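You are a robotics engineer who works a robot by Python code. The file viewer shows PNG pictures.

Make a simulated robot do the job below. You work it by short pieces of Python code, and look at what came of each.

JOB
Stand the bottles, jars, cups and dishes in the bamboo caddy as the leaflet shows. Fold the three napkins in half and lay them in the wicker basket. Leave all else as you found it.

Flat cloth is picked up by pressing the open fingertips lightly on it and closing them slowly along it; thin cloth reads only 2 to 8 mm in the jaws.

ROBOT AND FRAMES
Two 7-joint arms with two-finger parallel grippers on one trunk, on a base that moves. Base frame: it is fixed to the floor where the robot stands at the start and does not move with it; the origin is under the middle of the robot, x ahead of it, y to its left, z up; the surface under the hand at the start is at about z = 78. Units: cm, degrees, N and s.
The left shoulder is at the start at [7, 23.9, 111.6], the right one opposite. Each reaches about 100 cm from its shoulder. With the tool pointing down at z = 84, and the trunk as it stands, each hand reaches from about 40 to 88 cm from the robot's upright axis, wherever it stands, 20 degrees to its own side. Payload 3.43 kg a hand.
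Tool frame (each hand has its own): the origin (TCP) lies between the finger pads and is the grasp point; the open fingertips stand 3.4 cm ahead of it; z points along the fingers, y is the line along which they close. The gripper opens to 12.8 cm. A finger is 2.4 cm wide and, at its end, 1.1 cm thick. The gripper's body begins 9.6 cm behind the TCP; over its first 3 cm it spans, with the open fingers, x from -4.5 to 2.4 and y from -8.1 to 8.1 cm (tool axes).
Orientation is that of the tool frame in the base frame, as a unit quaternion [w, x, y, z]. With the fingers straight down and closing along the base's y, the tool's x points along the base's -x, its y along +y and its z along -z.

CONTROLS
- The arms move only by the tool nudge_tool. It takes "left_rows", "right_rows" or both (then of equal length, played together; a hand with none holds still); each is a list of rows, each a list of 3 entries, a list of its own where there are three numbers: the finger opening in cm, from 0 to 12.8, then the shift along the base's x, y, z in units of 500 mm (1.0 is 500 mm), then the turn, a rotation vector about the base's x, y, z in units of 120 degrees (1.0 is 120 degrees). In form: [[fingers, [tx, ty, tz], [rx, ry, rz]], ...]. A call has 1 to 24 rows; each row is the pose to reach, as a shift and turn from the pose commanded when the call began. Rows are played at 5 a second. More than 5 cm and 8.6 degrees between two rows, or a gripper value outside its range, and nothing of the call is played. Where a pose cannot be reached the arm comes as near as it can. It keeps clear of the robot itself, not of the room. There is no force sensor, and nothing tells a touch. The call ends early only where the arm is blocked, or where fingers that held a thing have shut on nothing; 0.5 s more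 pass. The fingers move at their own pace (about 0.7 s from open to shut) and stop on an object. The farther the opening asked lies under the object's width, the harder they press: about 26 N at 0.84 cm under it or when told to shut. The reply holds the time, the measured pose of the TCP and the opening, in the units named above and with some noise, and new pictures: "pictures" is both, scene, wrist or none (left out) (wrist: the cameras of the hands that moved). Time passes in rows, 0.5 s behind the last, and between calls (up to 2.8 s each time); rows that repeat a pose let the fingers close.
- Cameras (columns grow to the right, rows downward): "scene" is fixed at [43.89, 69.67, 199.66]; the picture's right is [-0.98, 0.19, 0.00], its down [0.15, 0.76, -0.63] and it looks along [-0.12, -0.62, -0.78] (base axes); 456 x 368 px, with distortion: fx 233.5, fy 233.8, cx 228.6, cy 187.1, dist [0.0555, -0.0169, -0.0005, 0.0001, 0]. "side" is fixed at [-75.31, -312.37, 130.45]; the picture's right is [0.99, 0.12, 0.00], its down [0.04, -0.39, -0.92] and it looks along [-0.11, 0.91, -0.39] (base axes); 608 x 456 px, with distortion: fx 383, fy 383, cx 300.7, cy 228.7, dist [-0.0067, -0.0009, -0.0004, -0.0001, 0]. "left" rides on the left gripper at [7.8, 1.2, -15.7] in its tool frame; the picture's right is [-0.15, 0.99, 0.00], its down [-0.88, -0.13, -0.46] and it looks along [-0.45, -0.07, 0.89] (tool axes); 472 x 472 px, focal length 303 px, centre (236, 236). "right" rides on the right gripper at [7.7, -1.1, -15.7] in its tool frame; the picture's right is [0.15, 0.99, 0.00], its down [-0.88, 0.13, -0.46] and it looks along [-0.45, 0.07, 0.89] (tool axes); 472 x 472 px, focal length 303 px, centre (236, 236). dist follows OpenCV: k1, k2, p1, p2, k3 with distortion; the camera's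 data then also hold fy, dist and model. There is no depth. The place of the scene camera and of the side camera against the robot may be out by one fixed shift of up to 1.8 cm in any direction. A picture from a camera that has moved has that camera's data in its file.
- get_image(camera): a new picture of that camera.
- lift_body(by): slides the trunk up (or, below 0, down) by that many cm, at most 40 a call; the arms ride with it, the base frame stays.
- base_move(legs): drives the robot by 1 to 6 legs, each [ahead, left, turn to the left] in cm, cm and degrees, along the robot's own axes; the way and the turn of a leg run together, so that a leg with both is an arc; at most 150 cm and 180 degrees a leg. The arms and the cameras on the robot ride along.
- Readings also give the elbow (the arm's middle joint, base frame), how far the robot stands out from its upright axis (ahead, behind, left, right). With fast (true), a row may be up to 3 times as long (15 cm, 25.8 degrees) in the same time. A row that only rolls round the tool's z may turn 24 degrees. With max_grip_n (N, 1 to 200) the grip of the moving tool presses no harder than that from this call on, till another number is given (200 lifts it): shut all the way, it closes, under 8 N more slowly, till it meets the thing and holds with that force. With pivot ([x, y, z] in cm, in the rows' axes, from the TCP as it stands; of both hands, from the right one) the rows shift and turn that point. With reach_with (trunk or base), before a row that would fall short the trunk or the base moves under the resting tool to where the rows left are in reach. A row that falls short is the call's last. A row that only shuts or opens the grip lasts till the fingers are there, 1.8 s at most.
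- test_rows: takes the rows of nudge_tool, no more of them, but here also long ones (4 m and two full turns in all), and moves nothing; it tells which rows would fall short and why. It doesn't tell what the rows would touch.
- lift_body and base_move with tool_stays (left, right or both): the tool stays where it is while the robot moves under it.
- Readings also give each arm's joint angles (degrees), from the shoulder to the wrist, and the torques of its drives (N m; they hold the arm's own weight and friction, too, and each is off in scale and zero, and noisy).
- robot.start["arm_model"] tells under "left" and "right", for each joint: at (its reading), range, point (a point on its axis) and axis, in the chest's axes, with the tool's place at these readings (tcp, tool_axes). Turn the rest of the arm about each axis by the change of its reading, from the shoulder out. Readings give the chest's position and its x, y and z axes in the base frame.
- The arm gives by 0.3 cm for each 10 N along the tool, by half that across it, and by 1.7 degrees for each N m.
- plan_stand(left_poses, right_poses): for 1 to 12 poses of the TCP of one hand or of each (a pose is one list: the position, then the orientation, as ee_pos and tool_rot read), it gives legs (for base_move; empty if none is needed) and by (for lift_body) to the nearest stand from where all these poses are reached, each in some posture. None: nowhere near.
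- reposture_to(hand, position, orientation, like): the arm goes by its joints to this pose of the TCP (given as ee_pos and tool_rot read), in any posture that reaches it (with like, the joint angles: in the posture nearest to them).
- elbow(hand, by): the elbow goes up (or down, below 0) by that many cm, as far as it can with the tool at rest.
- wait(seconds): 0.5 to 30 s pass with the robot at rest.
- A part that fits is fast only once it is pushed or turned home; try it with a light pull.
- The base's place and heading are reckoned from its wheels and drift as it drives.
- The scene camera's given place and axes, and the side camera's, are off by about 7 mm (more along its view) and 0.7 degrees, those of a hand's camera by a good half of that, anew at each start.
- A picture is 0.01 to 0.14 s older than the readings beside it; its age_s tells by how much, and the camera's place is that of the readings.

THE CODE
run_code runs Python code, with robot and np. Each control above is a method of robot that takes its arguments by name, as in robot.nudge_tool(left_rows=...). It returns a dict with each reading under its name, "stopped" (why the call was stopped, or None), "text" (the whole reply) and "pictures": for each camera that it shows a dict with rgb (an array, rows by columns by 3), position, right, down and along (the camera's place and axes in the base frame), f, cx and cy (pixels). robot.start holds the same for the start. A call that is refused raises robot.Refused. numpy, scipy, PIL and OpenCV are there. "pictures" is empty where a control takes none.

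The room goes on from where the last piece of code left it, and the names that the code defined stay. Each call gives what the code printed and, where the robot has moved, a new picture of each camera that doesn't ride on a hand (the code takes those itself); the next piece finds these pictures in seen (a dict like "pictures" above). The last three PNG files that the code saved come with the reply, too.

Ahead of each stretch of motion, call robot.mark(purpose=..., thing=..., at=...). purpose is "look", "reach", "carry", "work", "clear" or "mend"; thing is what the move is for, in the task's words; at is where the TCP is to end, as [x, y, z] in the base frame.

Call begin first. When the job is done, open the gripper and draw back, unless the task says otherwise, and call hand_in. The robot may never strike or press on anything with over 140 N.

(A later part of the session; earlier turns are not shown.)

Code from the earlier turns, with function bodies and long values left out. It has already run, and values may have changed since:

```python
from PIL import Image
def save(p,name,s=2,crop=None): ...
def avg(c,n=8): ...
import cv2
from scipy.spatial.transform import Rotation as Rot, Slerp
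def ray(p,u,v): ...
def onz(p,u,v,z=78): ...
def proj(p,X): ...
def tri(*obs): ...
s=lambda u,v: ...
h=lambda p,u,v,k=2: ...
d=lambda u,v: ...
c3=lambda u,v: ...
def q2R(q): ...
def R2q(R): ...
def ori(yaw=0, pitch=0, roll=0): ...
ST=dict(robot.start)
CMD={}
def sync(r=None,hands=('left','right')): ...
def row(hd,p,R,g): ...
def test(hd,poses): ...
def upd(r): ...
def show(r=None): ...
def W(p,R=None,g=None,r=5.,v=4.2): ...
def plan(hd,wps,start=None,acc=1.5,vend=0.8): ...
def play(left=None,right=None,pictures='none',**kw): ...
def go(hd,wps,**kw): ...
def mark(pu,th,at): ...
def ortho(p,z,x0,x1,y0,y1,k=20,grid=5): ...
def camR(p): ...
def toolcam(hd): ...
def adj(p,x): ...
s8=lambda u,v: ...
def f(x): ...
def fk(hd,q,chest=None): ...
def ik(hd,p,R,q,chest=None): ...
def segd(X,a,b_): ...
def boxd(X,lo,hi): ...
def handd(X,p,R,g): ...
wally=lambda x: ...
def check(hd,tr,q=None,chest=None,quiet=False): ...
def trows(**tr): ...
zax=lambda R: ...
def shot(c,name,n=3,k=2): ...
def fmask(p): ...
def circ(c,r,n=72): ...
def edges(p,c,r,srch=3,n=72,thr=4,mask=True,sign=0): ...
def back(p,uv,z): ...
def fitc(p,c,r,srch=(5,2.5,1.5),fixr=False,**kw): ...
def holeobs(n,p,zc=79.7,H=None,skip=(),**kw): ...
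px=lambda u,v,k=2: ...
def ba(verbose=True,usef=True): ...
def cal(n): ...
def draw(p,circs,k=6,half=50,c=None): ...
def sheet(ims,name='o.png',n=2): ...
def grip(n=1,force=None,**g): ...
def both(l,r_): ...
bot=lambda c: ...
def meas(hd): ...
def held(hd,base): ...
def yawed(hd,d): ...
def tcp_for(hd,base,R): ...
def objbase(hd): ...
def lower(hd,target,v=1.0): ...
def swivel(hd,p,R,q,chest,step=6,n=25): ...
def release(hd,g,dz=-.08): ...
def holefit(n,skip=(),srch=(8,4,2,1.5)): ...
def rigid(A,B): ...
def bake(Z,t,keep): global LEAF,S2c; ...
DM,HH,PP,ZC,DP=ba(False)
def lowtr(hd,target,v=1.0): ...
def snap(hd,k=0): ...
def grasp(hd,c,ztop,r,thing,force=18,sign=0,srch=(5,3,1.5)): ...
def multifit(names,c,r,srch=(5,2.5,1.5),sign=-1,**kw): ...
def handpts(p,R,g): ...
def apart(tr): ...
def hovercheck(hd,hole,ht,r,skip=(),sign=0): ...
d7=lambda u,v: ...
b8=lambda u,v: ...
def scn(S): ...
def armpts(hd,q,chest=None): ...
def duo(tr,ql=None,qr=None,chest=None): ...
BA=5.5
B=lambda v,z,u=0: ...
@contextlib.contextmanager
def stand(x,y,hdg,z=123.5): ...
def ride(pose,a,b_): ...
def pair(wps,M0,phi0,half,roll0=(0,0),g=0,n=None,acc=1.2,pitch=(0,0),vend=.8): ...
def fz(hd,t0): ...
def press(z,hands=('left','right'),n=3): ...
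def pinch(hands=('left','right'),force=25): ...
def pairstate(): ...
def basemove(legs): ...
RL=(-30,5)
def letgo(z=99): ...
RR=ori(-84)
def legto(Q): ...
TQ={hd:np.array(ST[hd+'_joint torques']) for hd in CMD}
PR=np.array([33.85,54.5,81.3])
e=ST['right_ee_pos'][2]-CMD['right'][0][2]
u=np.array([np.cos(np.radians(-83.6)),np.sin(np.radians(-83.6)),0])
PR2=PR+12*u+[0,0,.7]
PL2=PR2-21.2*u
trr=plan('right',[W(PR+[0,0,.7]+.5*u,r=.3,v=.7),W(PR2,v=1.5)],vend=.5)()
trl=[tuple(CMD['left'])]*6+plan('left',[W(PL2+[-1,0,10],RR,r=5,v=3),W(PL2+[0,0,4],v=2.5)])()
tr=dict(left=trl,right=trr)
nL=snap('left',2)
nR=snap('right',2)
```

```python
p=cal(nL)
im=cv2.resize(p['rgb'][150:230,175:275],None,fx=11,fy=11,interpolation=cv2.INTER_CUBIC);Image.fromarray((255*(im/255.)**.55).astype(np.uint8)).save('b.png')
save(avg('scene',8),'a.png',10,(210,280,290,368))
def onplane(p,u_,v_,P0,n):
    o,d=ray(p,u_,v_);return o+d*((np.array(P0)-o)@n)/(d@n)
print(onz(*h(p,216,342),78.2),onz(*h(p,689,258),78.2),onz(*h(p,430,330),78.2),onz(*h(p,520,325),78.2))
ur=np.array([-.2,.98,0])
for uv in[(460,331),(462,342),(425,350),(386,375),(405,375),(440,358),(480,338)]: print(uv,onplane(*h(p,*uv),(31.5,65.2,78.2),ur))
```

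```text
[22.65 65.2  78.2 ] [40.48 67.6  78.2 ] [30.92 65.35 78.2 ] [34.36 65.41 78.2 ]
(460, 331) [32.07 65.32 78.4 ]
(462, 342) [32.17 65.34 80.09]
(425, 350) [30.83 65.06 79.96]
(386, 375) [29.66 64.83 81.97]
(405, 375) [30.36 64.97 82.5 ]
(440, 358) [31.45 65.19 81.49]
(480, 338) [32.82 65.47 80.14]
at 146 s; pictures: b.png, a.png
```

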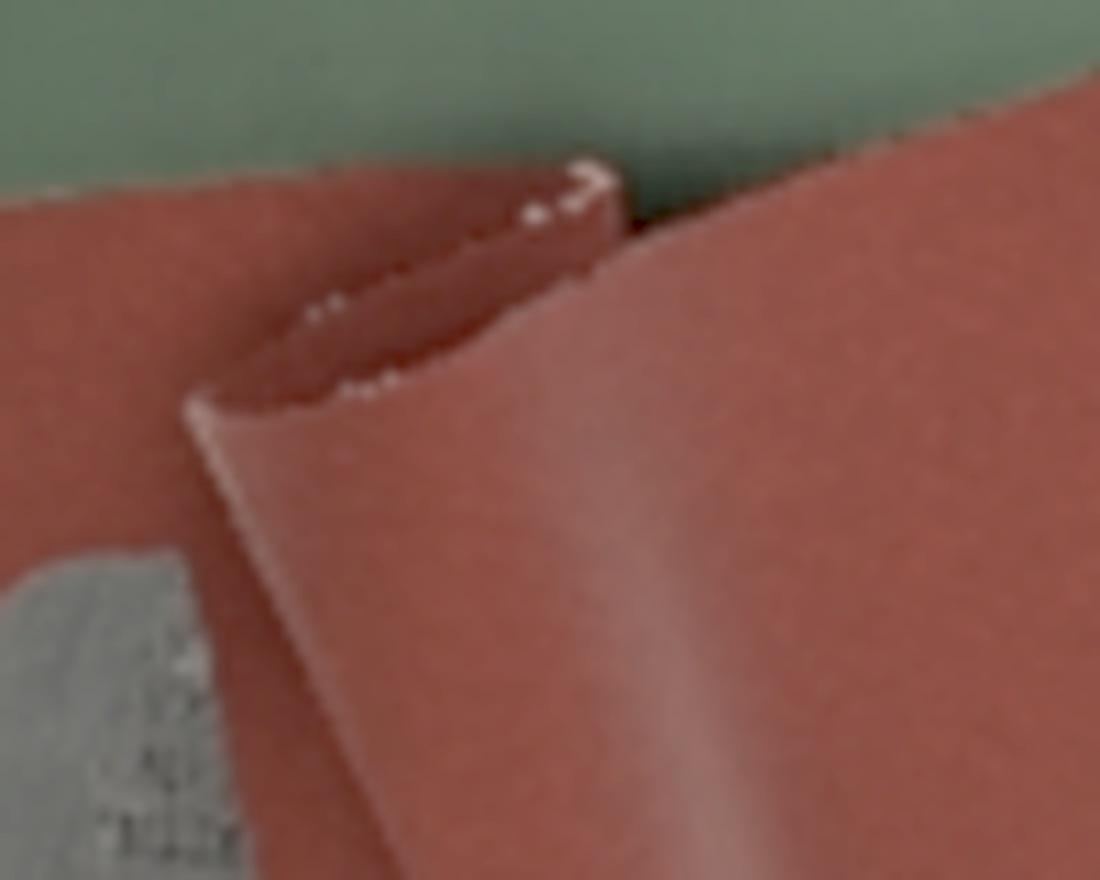

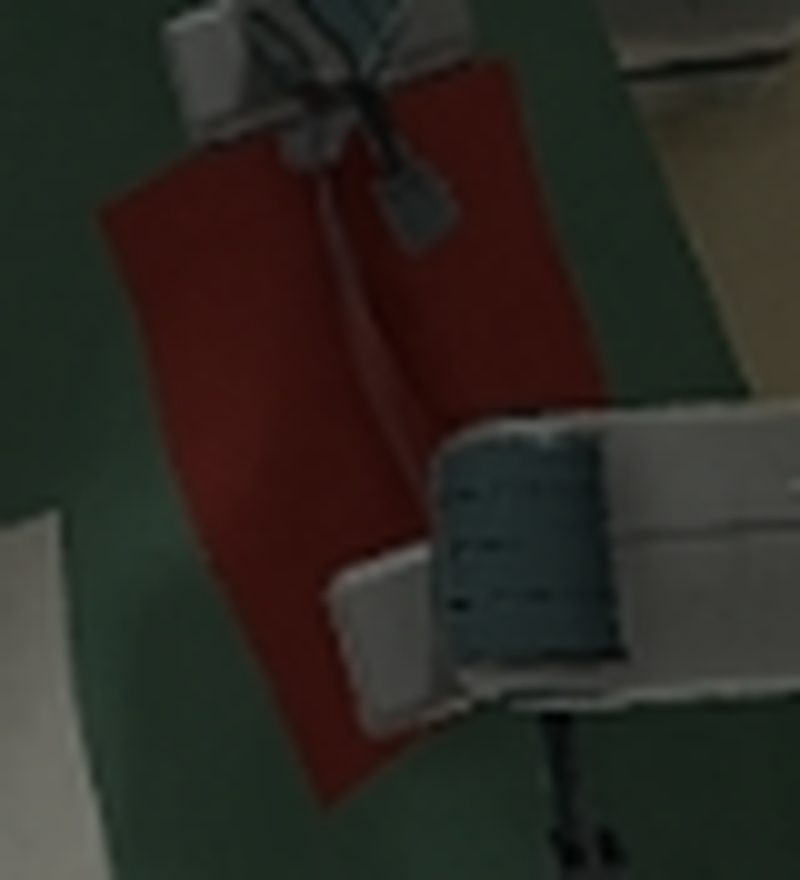

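```python
sync(hands=['left']);G=np.array([32.3,63.25,82.3]);RL_=ori(-82)
trl=plan('left',[W(G+[0,0,2.5],RL_,7,r=.5,v=1.5),W(G,v=1.2)],vend=.5)()
mark('reach','red napkin',G);play(left=trl)
nL=snap('left',2)
```

```text
left at [32.32, 63.28, 82.28] err [ 0.02  0.03 -0.02] 0.1 open 7.0 elbow [2.8, 65.1, 123.1] chest z 123.3 t 147.2
at 147 s; pictures: scene, side, L72.png
```

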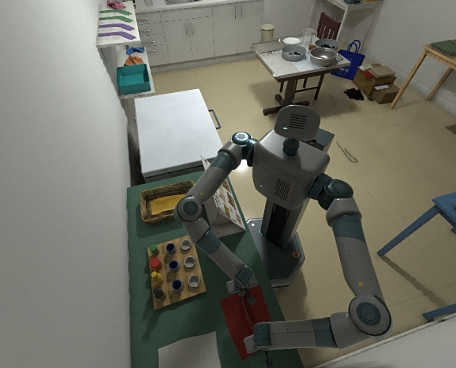

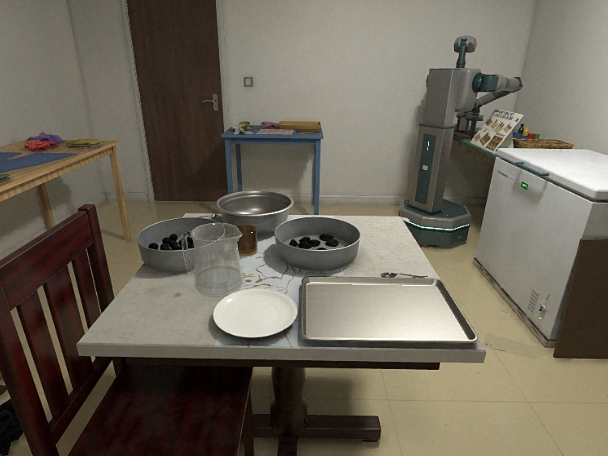

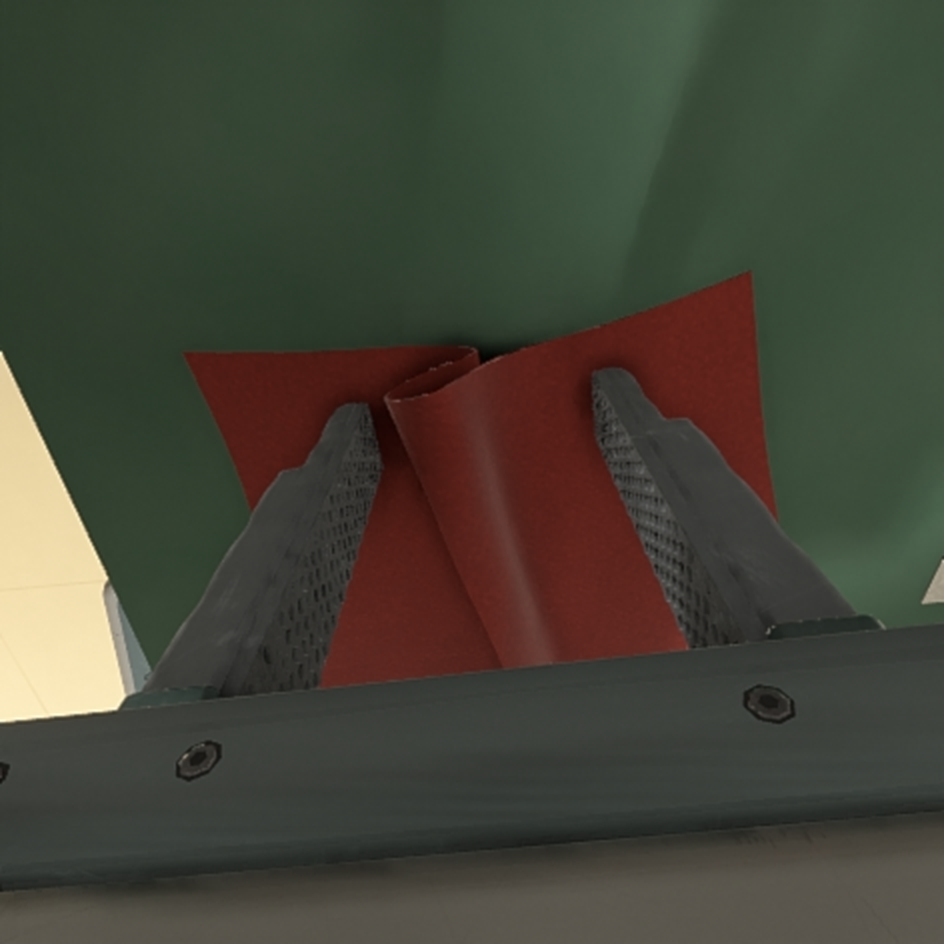

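```python
print('crest',tri(h(cal('L70'),386,375),h(cal(nL),387,398)),'root',tri(h(cal('L70'),461,333),h(cal(nL),477,351)))
gs=[6.2,5.4,4.6,3.8,3.0,2.2,1.4,0,0];zs=[0,.05,.25,.5,.7,.8,.85,.85,.85]
mark('work','red napkin',G+[0,0,.85])
play(left=[(G+[0,0,z],RL_,g) for z,g in zip(zs,gs)],max_grip_n=25)
nL=snap('left',2);nR=snap('right',2)
```

```text
crest (array([29.4, 64.3, 80.3]), [0.01, 0.01]) root (array([32.13, 65.44, 79.25]), [0.01, 0.01])
left at [32.34, 63.27, 83.11] err [ 0.04  0.02 -0.04] 0.2 open 0.24 elbow [2.7, 65.2, 123.8] chest z 123.45 t 149.9
at 150 s; pictures: scene, side, L73.png, R74.png
```

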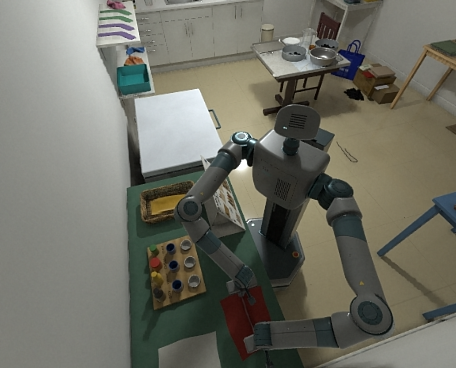

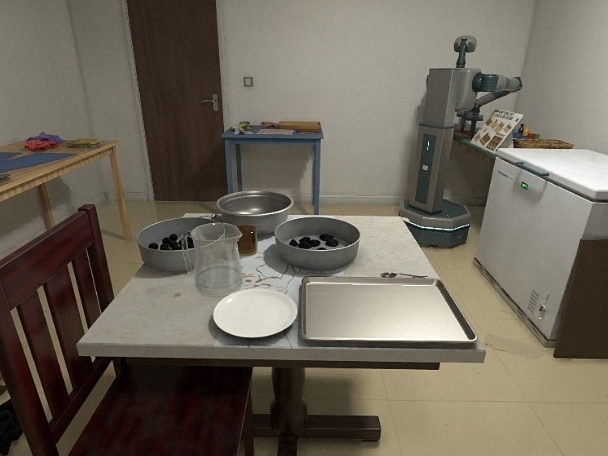

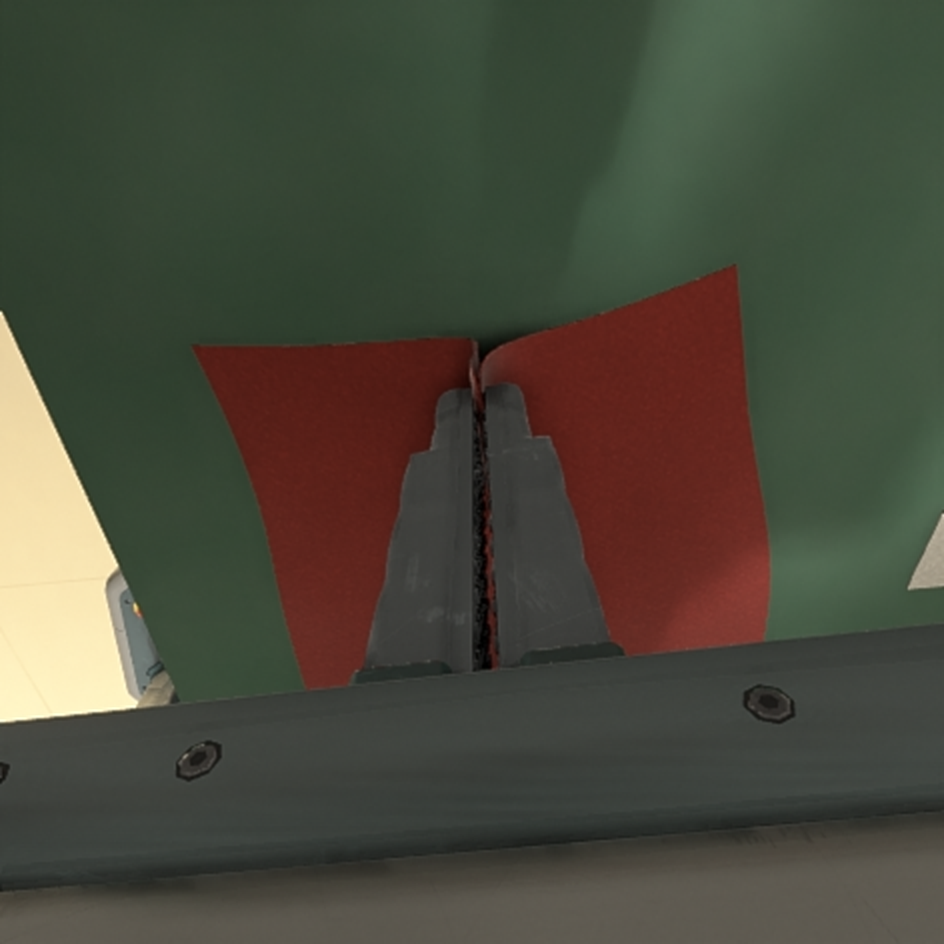

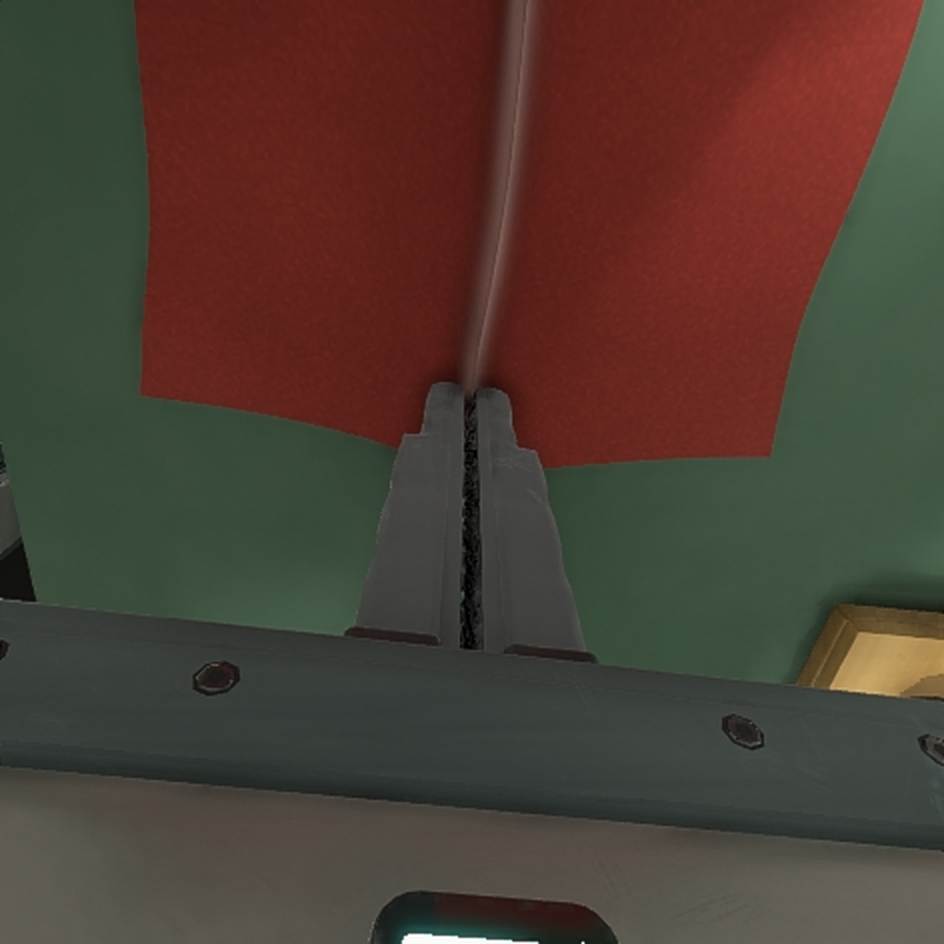

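```python
def blend(tr,n=5):
    out={}
    for hd,v in tr.items():
        M,ph,hf=pairstate();u_=np.array([np.cos(np.radians(ph)),np.sin(np.radians(ph)),0]);p0=M+u_*hf*(1 if hd=='right' else -1)
        dp=CMD[hd][0]-p0;dR=(CMD[hd][1]*ori(ph).inv()).as_rotvec()
        out[hd]=[(p+dp*max(0,1-(i+1)/n),Rot.from_rotvec(dR*max(0,1-(i+1)/n))*R,g) for i,(p,R,g) in enumerate(v)]
    return out
M0,ph0,half=pairstate();print(M0,ph0,half)
t0=blend(pair([(M0+[.5,-1.5,14.5],ph0+4,(0,0),5,2.2),((37,45,102),-38,(0,0),10,2.6)],M0,ph0,half))
duo(t0);trows(**t0)
mark('work','red napkin',t0['right'][-1][0]);play(**t0)
nL=snap('left',2);nR=snap('right',2);save(avg('side',4),'b.png',8,(440,60,560,160))
```

```text
[33.74 52.91 82.57] -82.04915230684502 10.437946485082694
left 16 rows; leaflet-hand 34.5 leaflet-arm 40.4 wall-elbow 6.8 ikerr 0.01 q [ 115.   44. -120.  118.  100.  -71.   -9.] elbow [ -1.  64. 136.]
right 16 rows; leaflet-hand 20.1 leaflet-arm 11.1 wall-elbow 59.3 ikerr 0.02 q [ 104.   11. -106.   96.  -77.   76.  -22.] elbow [ 59.   9. 133.]
arms apart min 5.0 at row 4; hands apart min 4.4 at row 0
every row is in reach
left at [28.84, 51.48, 101.98] err [ 0.07  0.05 -0.02] 0.2 open 0.24 elbow [-1.1, 64.0, 136.0] chest z 123.32 t 153.7
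right at [45.24, 38.53, 102.05] err [ 0.01 -0.04  0.05] 0.2 open 0.21 elbow [59.0, 8.2, 133.0] chest z 123.32 t 153.7
at 154 s; pictures: scene, side, L75.png, R76.png, b.png
```

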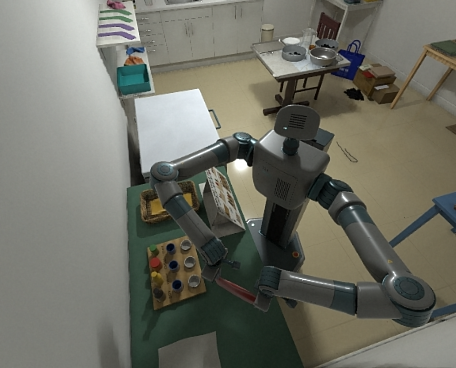

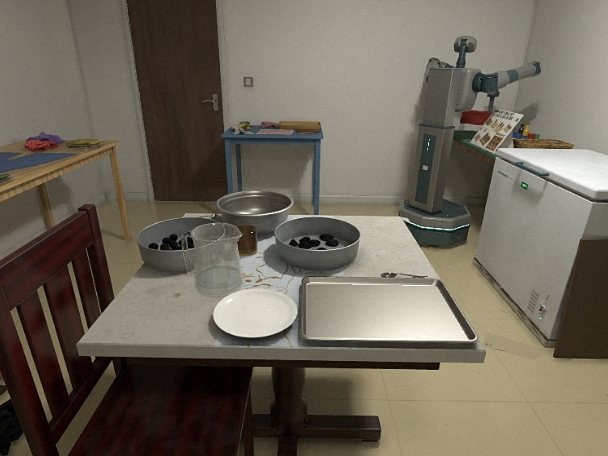

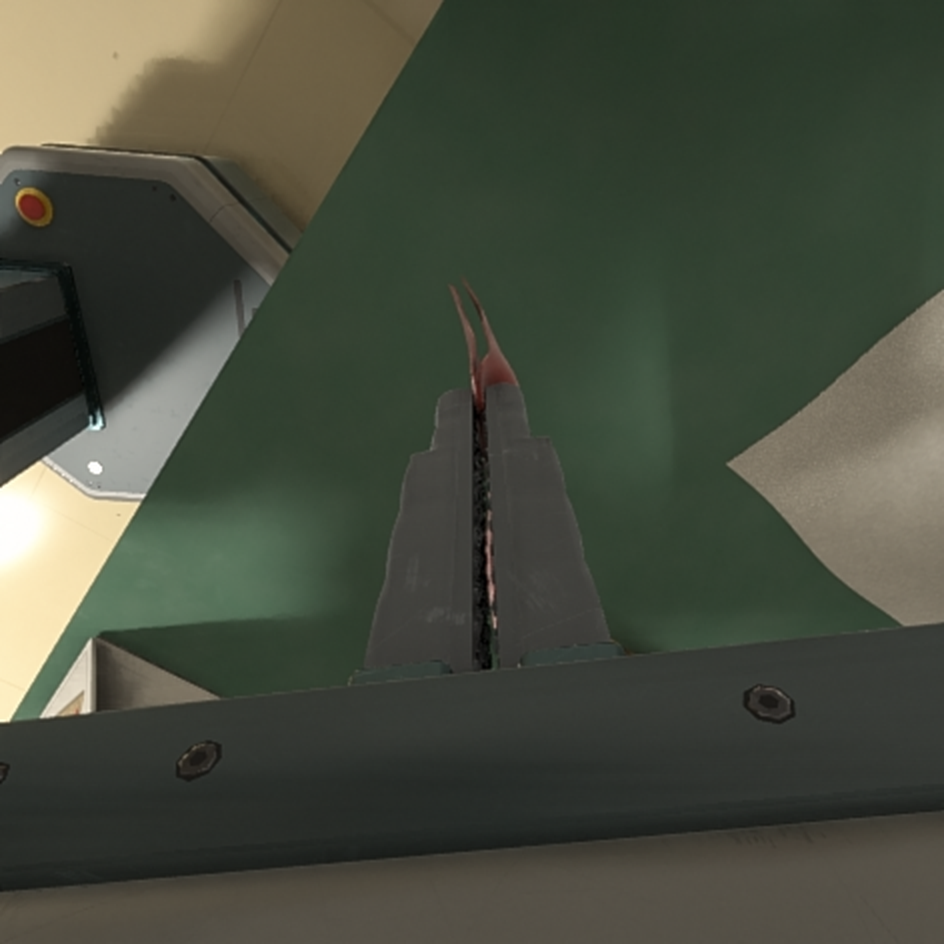

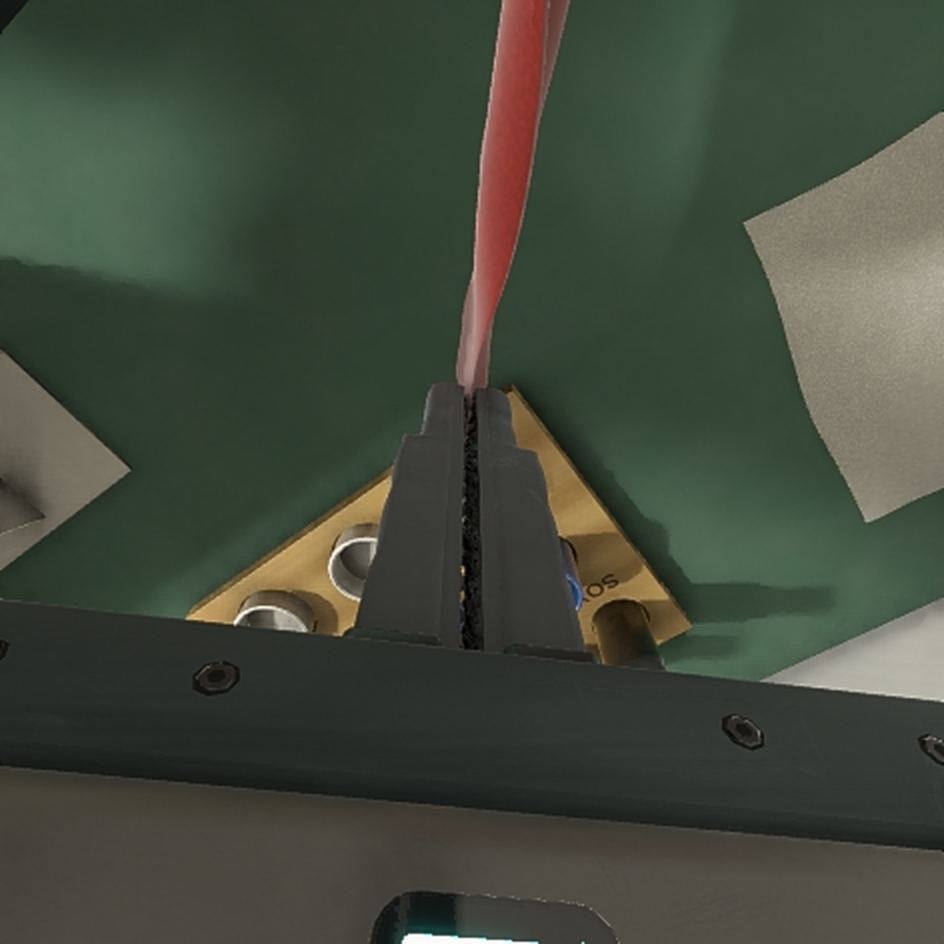

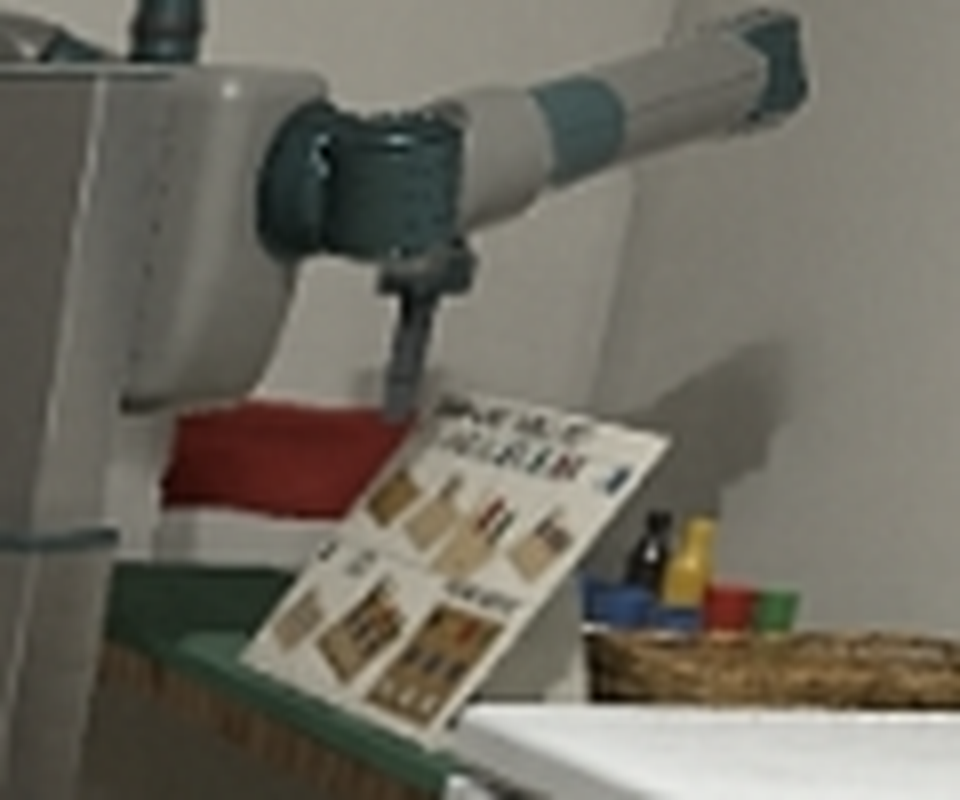

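```python
mark('carry','red napkin',[60,12,102]);basemove(legto((0.5,3,6)))
M1,ph1,_=pairstate();print(M1,ph1)
t1=pair([((64,1,102),-15,(-14,0),8,2.9),(B(0,101),BA,(-26,4),5,2.8),(B(-6,96),BA,RL,0,2.2)],M1,ph1,half,vend=.4,acc=.9)
a,b_=duo(t1);trows(**t1)
nR=snap('right');nL=snap('left')
for n in(nL,nR):
    for k in('d1','d2','d3'):
        c,E=fitc(cal(n),(*HH[k][:2],82.15),2.88,srch=(6,3,1.5),sign=-1)
        if c is not None and len(E)>45: print(n,k,c[:2]-HH[k][:2],c[2],len(E))
```

```text
None [0.55, 3.28, 5.4] [33.2, 58.0, 136.0] [51.8, -21.9, 133.0] 0.24 0.21
[ 54.19  20.93 102.02] -72.2844517956846
left 22 rows; leaflet-hand 3.5 leaflet-arm 11.3 wall-elbow 18.1 ikerr 0.01 q [ 101.  -11. -116.   81.  109.  -35.   85.] elbow [ 48.  20. 130.]
right 22 rows; leaflet-hand 12.0 leaflet-arm 12.8 wall-elbow 99.0 ikerr 0.01 q [  92.   37. -101.   66.  -80.   79. -152.] elbow [ 48. -40. 124.]
arms apart min 4.9 at row 8; hands apart min 4.4 at row 0
every row is in reach
L78 d1 [ 0.13 -0.3 ] 2.903687581935515 72
R77 d2 [-0.04 -0.22] 2.8991579588950733 56
R77 d3 [-0.07 -0.21] 2.8950899406534227 57
at 156 s; pictures: scene, side
```

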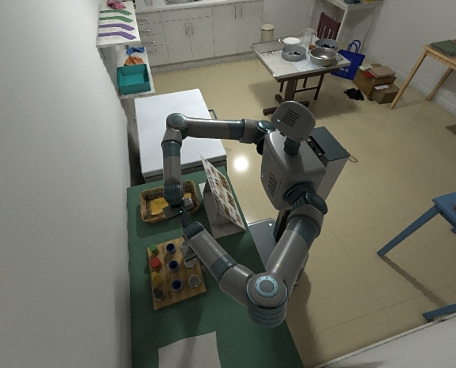

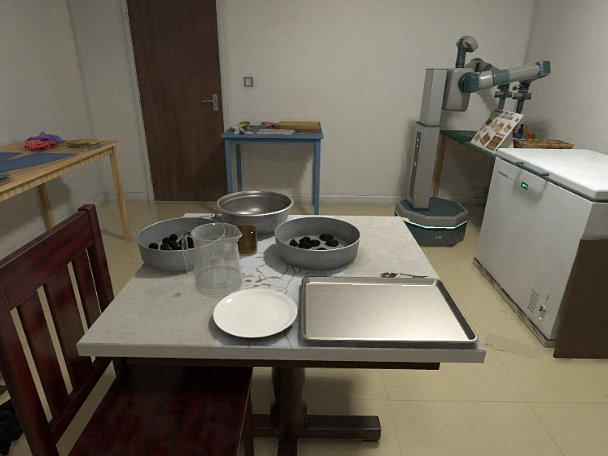

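```python
mark('carry','red napkin',t1['right'][-1][0]);play(**t1)
nL=snap('left',2)
M2,ph2,_=pairstate();RE=(-26,-18)
t2=pair([(B(-6.8,93.7),BA,RL,1,1.2),(B(-4.3,91.5),BA,(-30,0),2,1.3),(B(.5,86.9),BA,(-28,-11),2,1.5),(B(3.5,84.4),BA,RE,0,1.3)],M2,ph2,half,roll0=RL,vend=.4,acc=.6)
duo(t2);trows(**t2)
mark('carry','red napkin',t2['right'][-1][0]);play(**t2)
nL=snap('left',2);nR=snap('right',2)
```

```text
left at [56.58, -21.69, 95.53] err [ 0.06 -0.11 -0.01] 0.4 open 0.24 elbow [47.3, 20.1, 130.0] chest z 123.3 t 162.3
right at [77.5, -21.65, 95.93] err [ 0.01 -0.08 -0.06] 0.2 open 0.21 elbow [48.0, -40.1, 124.2] chest z 123.3 t 162.3
left 13 rows; leaflet-hand 3.4 leaflet-arm 7.3 wall-elbow 52.8 ikerr 0.02 q [  96.   -6. -128.   88.  100.  -25.   89.] elbow [ 49.  24. 126.]
right 13 rows; leaflet-hand 24.3 leaflet-arm 7.8 wall-elbow 99.0 ikerr 0.02 q [  86.   16. -112.   60.  -95.   81. -133.] elbow [ 53. -25. 119.]
arms apart min 4.8 at row 12; hands apart min 4.4 at row 12
every row is in reach
left at [55.6, -12.43, 84.08] err [-0.03 -0.1   0.02] 0.5 open 0.24 elbow [48.4, 24.9, 125.0] chest z 123.05 t 165.7
right at [76.44, -10.86, 84.24] err [-0.01 -0.09  0.01] 0.2 open 0.2 elbow [52.5, -25.3, 119.4] chest z 123.05 t 165.7
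at 166 s; pictures: scene, side, L79.png, L80.png, R81.png
```

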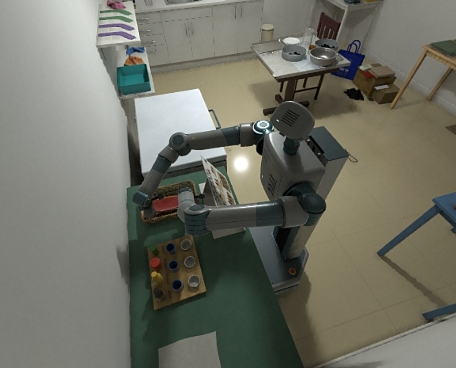

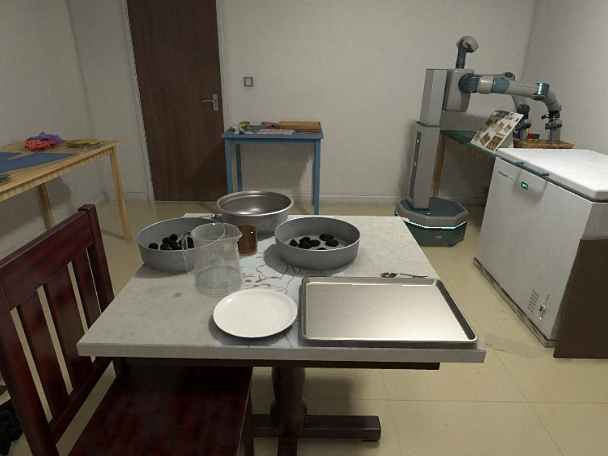

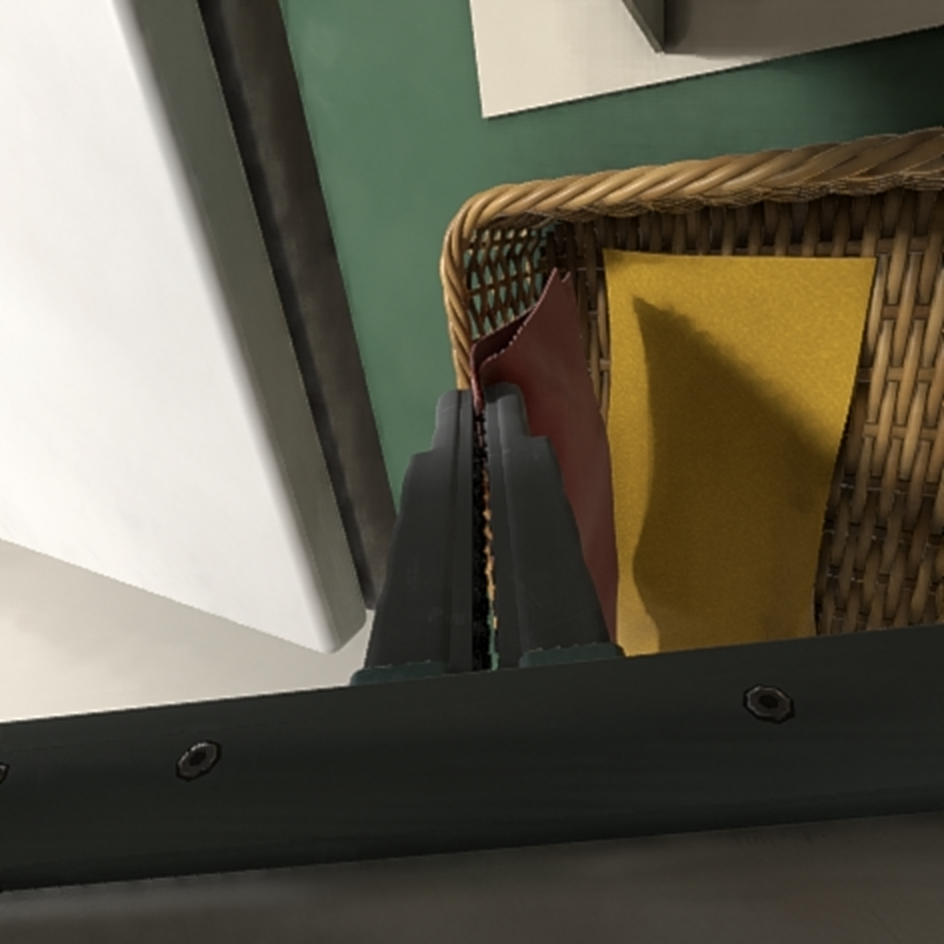

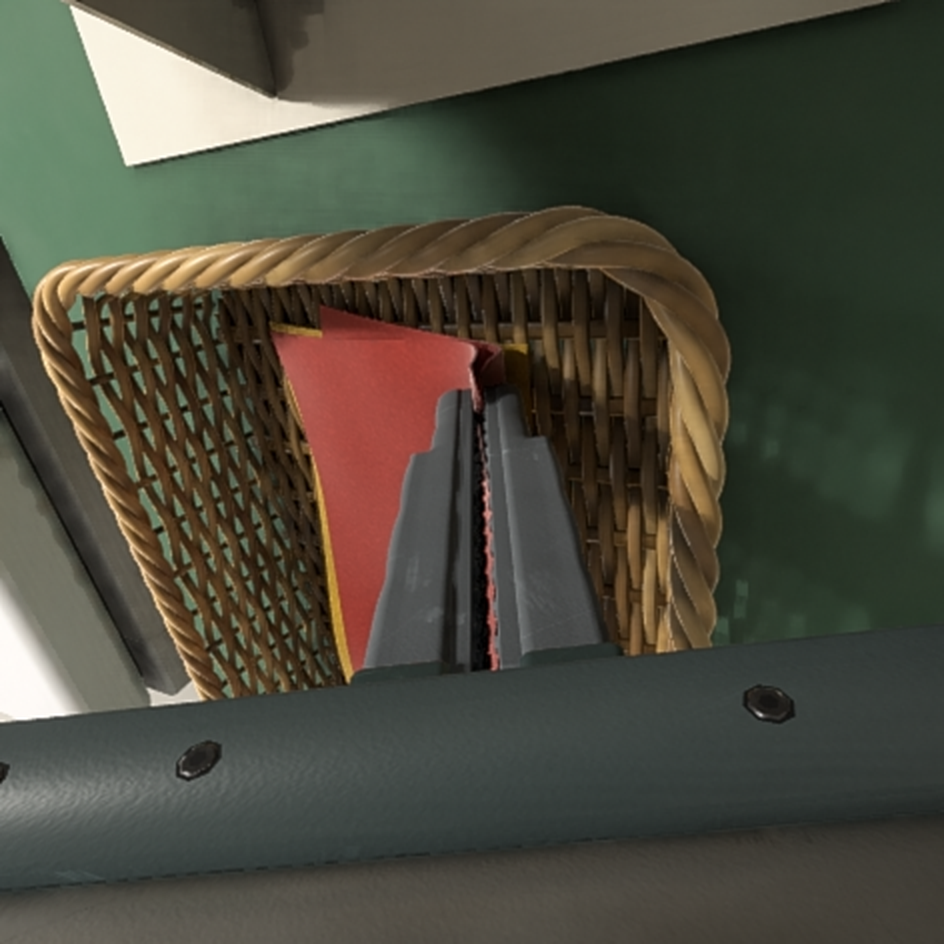

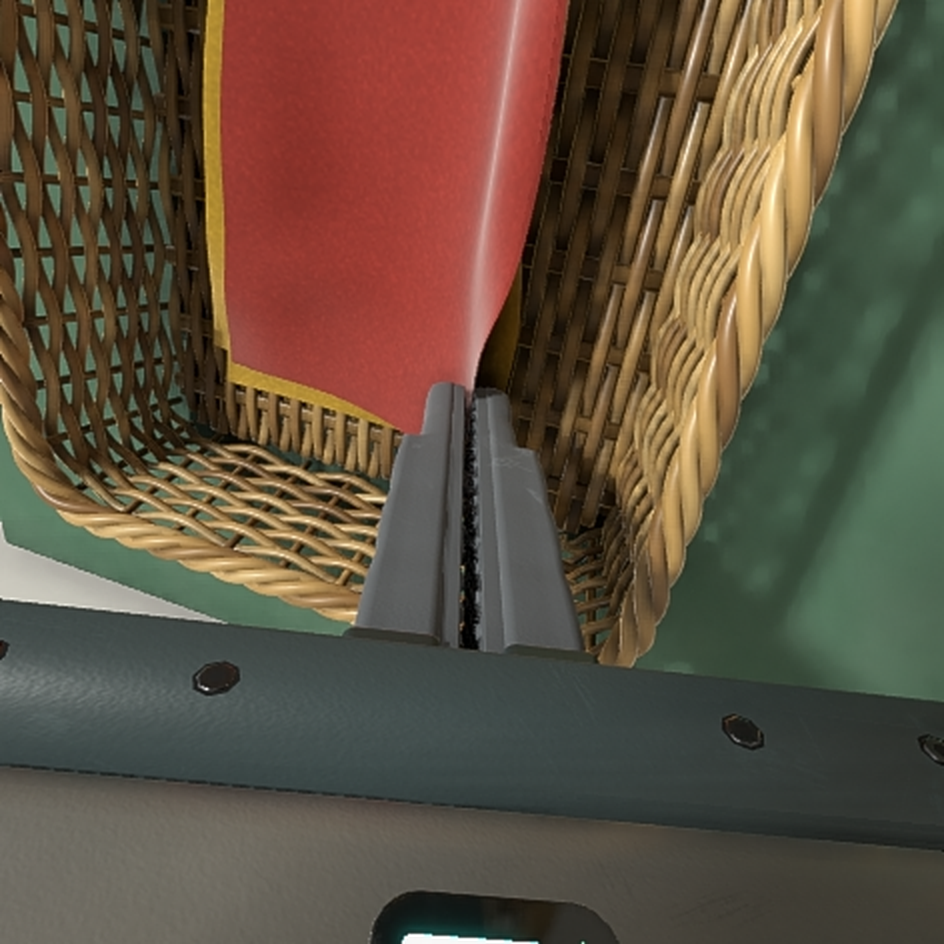

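```python
def letgo(z=99):
    out={}
    for hd in('left','right'):
        p,R,_=CMD[hd];rel=[(p,R,1.3),(p,R,2.3)]
        out[hd]=(rel,[W(p-3*zax(R)+[0,.2,0],R,2.3,r=1.5,v=1.2),W(p+[0,3,8],R,3,r=3,v=3),W(np.r_[p[:2]+([1,5] if hd=='left' else [0,2]),z],ori(BA-6,0,-17 if hd=='left' else -4),6)])
    a={hd:plan(hd,out[hd][1],start=out[hd][0][-1]) for hd in out};n=max(len(f()) for f in a.values())
    return {hd:out[hd][0]+a[hd](n) for hd in out}
tr=letgo();duo(tr)
mark('clear','red napkin',tr['right'][-1][0]);play(**tr)
nL=snap('left',2);nR=snap('right',2)
Image.fromarray(np.hstack([ortho(cal(nL),79.6,48,86,-30,-2,18),ortho(cal(nR),79.6,48,86,-30,-2,18)])).save('c.png')
```

```text
left 9 rows; leaflet-hand 3.4 leaflet-arm 7.3 wall-elbow 47.4 ikerr 0.02 q [ 108.    1. -116.   92.  113.  -49.   75.] elbow [ 47.  29. 135.]
right 9 rows; leaflet-hand 24.3 leaflet-arm 7.9 wall-elbow 99.0 ikerr 0.01 q [  96.   23. -103.   67.  -83.   85. -131.] elbow [ 52. -30. 127.]
arms apart min 4.2 at row 8; hands apart min 3.6 at row 8
left at [56.67, -7.43, 99.03] err [ 0.04 -0.1   0.03] 0.3 open 5.96 elbow [46.9, 29.3, 135.0] chest z 123.4 t 173.9
right at [76.48, -8.86, 98.98] err [ 0.03 -0.09 -0.02] 0.1 open 6.0 elbow [51.5, -30.3, 126.9] chest z 123.4 t 173.9
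at 174 s; pictures: scene, side, L82.png, R83.png, c.png
```

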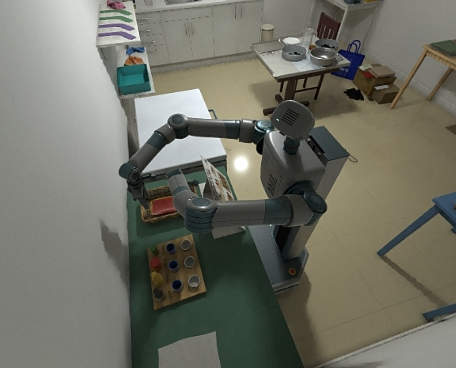

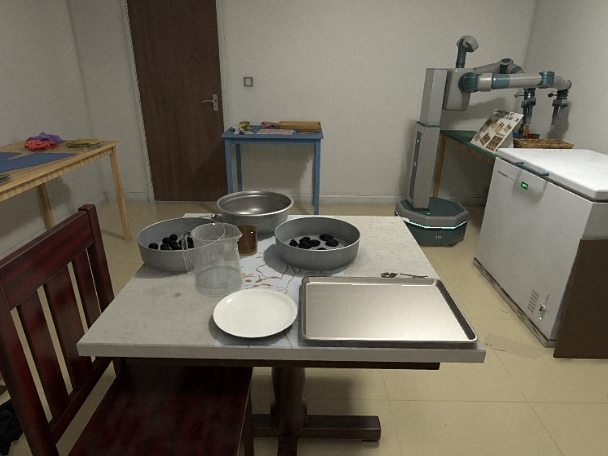

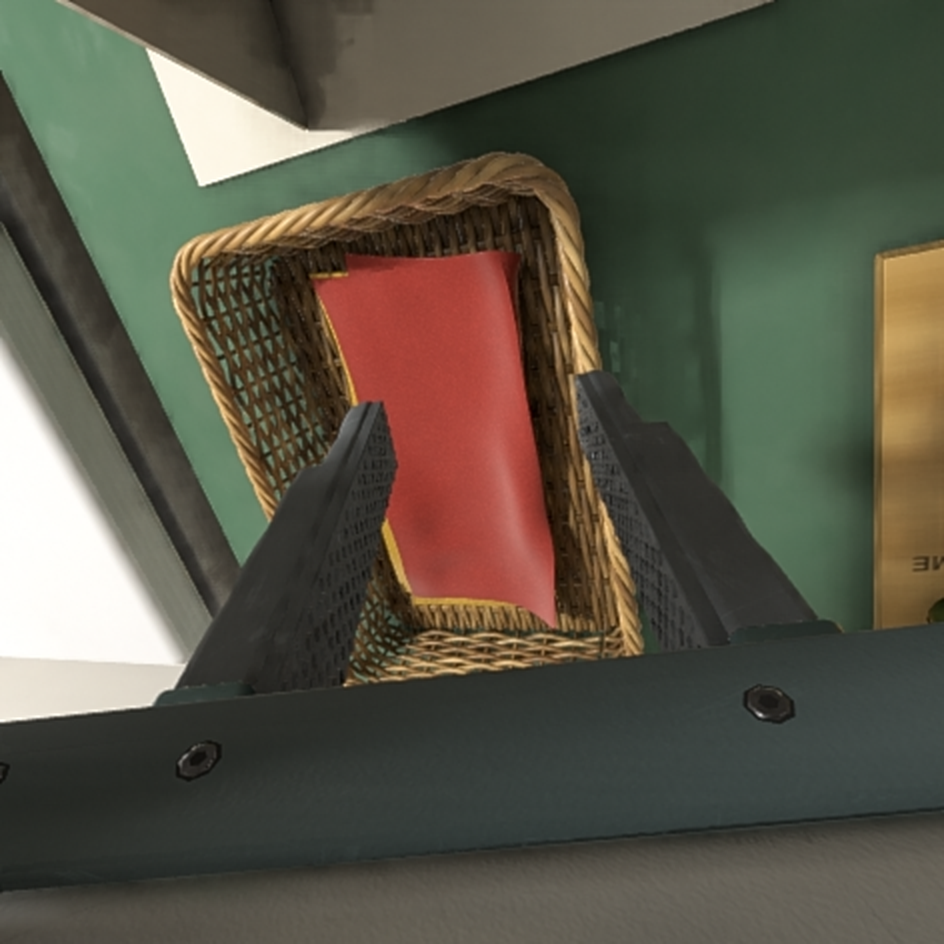

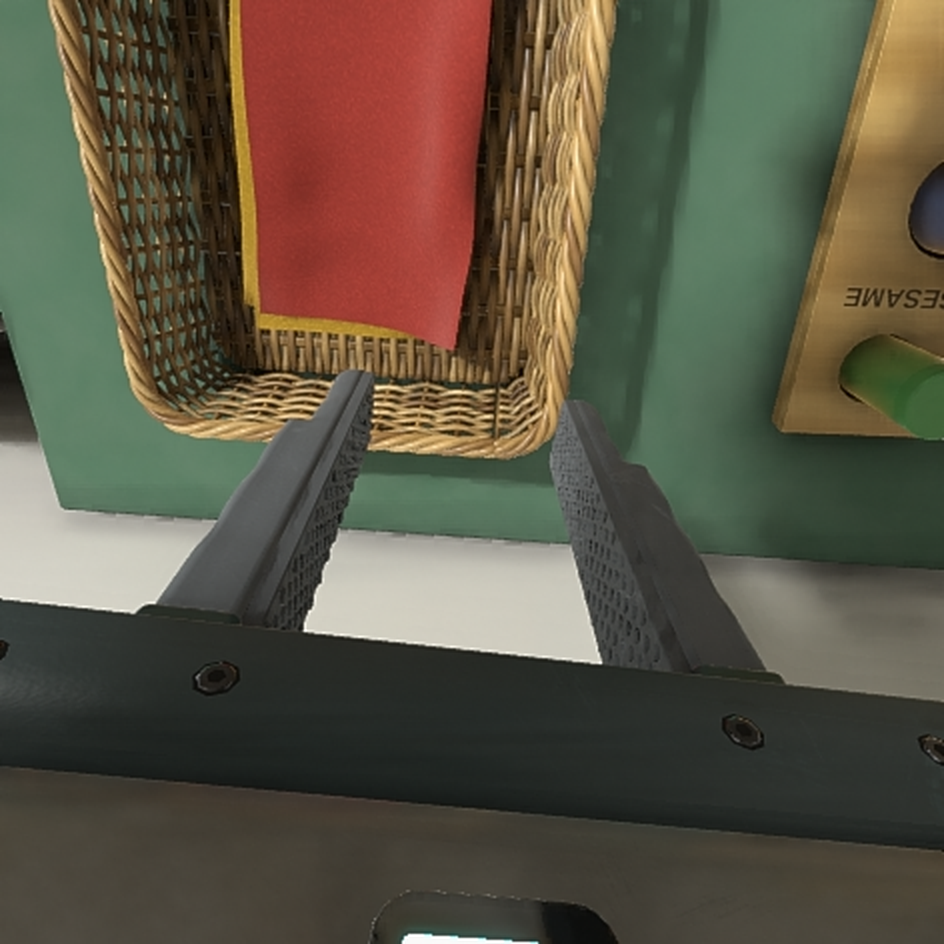

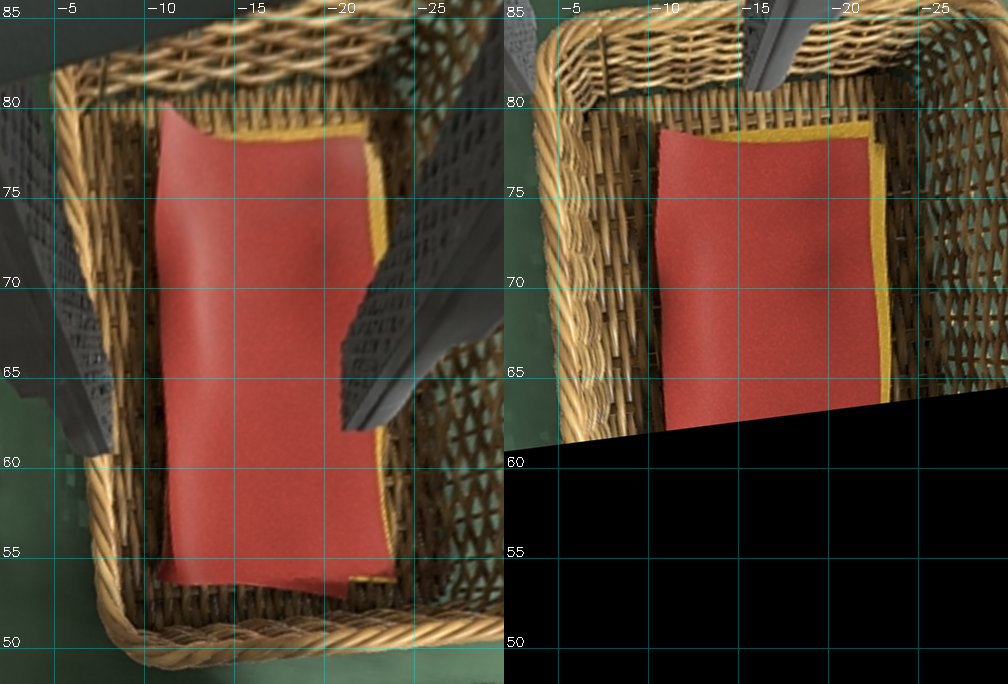

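```python
pw=cal('L8');print('white',onz(*h(pw,558,270),78.2),onz(*h(pw,543,593),78.2),onz(*h(cal('L1'),926,293),78.2),onz(*h(pw,880,560),78.2),onz(*h(cal('R76'),744,222),78.2),onz(*h(cal('R76'),867,521),78.2))
wally=lambda x:78.8+.109*x
A=tuple(ST['robot x, y, heading'])
WN=np.array([51.6,67.7,81.3]);WF=np.array([72.3,69,81.3]);RW=ori(4)
pre=both([W((62,-10,100),ori(-40))],[W((76.5,-23.5,100),ori(-40))])
qa,qb=duo(pre)
for Q in[(5,20,60),(8,18,58),(10,17,55),(8,16,64),(12,16,55)]:
  with stand(*Q):
    sl,sr=ride(pre['left'][-1],A,Q),ride(pre['right'][-1],A,Q);print('==',Q,sl[0],sr[0])
    fl=plan('left',[W(WN+[0,0,8],RW),W(WN)],start=sl);fr=plan('right',[W(WF+[0,0,8],RW),W(WF)],start=sr)
    duo(dict(left=fl(10),right=fr(10)),qa,qb)
```

```text
white [49.7  55.23 78.2 ] [75.15 56.76 78.2 ] [48.01 80.32 78.2 ] [71.73 82.02 78.2 ] [49.6 55.3 78.2] [74.91 56.88 78.2 ]
left 8 rows; leaflet-hand 9.1 leaflet-arm 17.1 wall-elbow 47.2 ikerr 0.01 q [ 104.  -12. -112.   67.  113.  -73.   28.] elbow [ 47.  19. 132.]
right 8 rows; leaflet-hand 24.8 leaflet-arm 13.9 wall-elbow 99.0 ikerr 0.01 q [  97.   38. -103.   71.  -82.   84. -103.] elbow [ 48. -41. 127.]
arms apart min 3.4 at row 3; hands apart min 2.6 at row 3
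== (5, 20, 60) [ 51.42  62.4  100.  ] [ 70.83  66.4  100.  ]
left 10 rows; leaflet-hand 44.8 leaflet-arm 49.4 wall-elbow 5.6 ikerr 0.01 q [  84.  -16. -120.   48.  106.  -65.    6.] elbow [ 21.  66. 118.]
right 10 rows; leaflet-hand 54.9 leaflet-arm 12.3 wall-elbow 39.7 ikerr 0.02 q [  80.   29. -105.   51.  -84.   70. -102.] elbow [ 64.  38. 116.]
arms apart min 4.0 at row 0; hands apart min 3.3 at row 0
== (8, 18, 58) [ 55.87  58.75 100.  ] [ 75.4   62.07 100.  ]
left 10 rows; leaflet-hand 42.6 leaflet-arm 47.7 wall-elbow 4.6 ikerr 0.02 q [  87.   -8. -121.   59.  104.  -63.   10.] elbow [ 21.  68. 120.]
right 10 rows; leaflet-hand 53.4 leaflet-arm 11.2 wall-elbow 40.1 ikerr 0.02 q [  80.   23. -105.   48.  -84.   70. -101.] elbow [ 65.  38. 116.]
arms apart min 4.0 at row 0; hands apart min 3.3 at row 0
== (10, 17, 55) [ 59.94  55.19 100.  ] [ 79.62  57.48 100.  ]
left 10 rows; leaflet-hand 40.9 leaflet-arm 45.9 wall-elbow 3.0 ikerr 0.02 q [  89.   -1. -122.   67.  102.  -60.   14.] elbow [ 22.  70. 121.]
right 10 rows; leaflet-hand 52.1 leaflet-arm 10.6 wall-elbow 40.2 ikerr 0.02 q [  80.   16. -104.   43.  -84.   71. -102.] elbow [ 65.  38. 115.]
arms apart min 4.0 at row 0; hands apart min 3.3 at row 0
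== (8, 16, 64) [ 51.35  61.53 100.  ] [ 70.43  66.87 100.  ]
left 10 rows; leaflet-hand 44.0 leaflet-arm 45.6 wall-elbow 8.8 ikerr 0.01 q [  83.  -17. -119.   45.  106.  -67.   -1.] elbow [ 21.  62. 117.]
right 10 rows; leaflet-hand 54.8 leaflet-arm 11.4 wall-elbow 40.3 ikerr 0.02 q [  80.   30. -105.   51.  -84.   70.  -99.] elbow [ 66.  38. 116.]
arms apart min 4.0 at row 0; hands apart min 3.3 at row 0
== (12, 16, 55) [ 61.94  54.19 100.  ] [ 81.62  56.48 100.  ]
left 10 rows; leaflet-hand 41.0 leaflet-arm 44.1 wall-elbow 2.8 ikerr 0.02 q [  89.    2. -123.   71.  101.  -59.   15.] elbow [ 22.  70. 122.]
right 10 rows; leaflet-hand 52.5 leaflet-arm 10.6 wall-elbow 40.6 ikerr 0.02 q [  80.   15. -105.   44.  -85.   71.  -99.] elbow [ 66.  37. 115.]
arms apart min 4.0 at row 0; hands apart min 3.3 at row 0
at 174 s; pictures: none, as the robot has not moved
```

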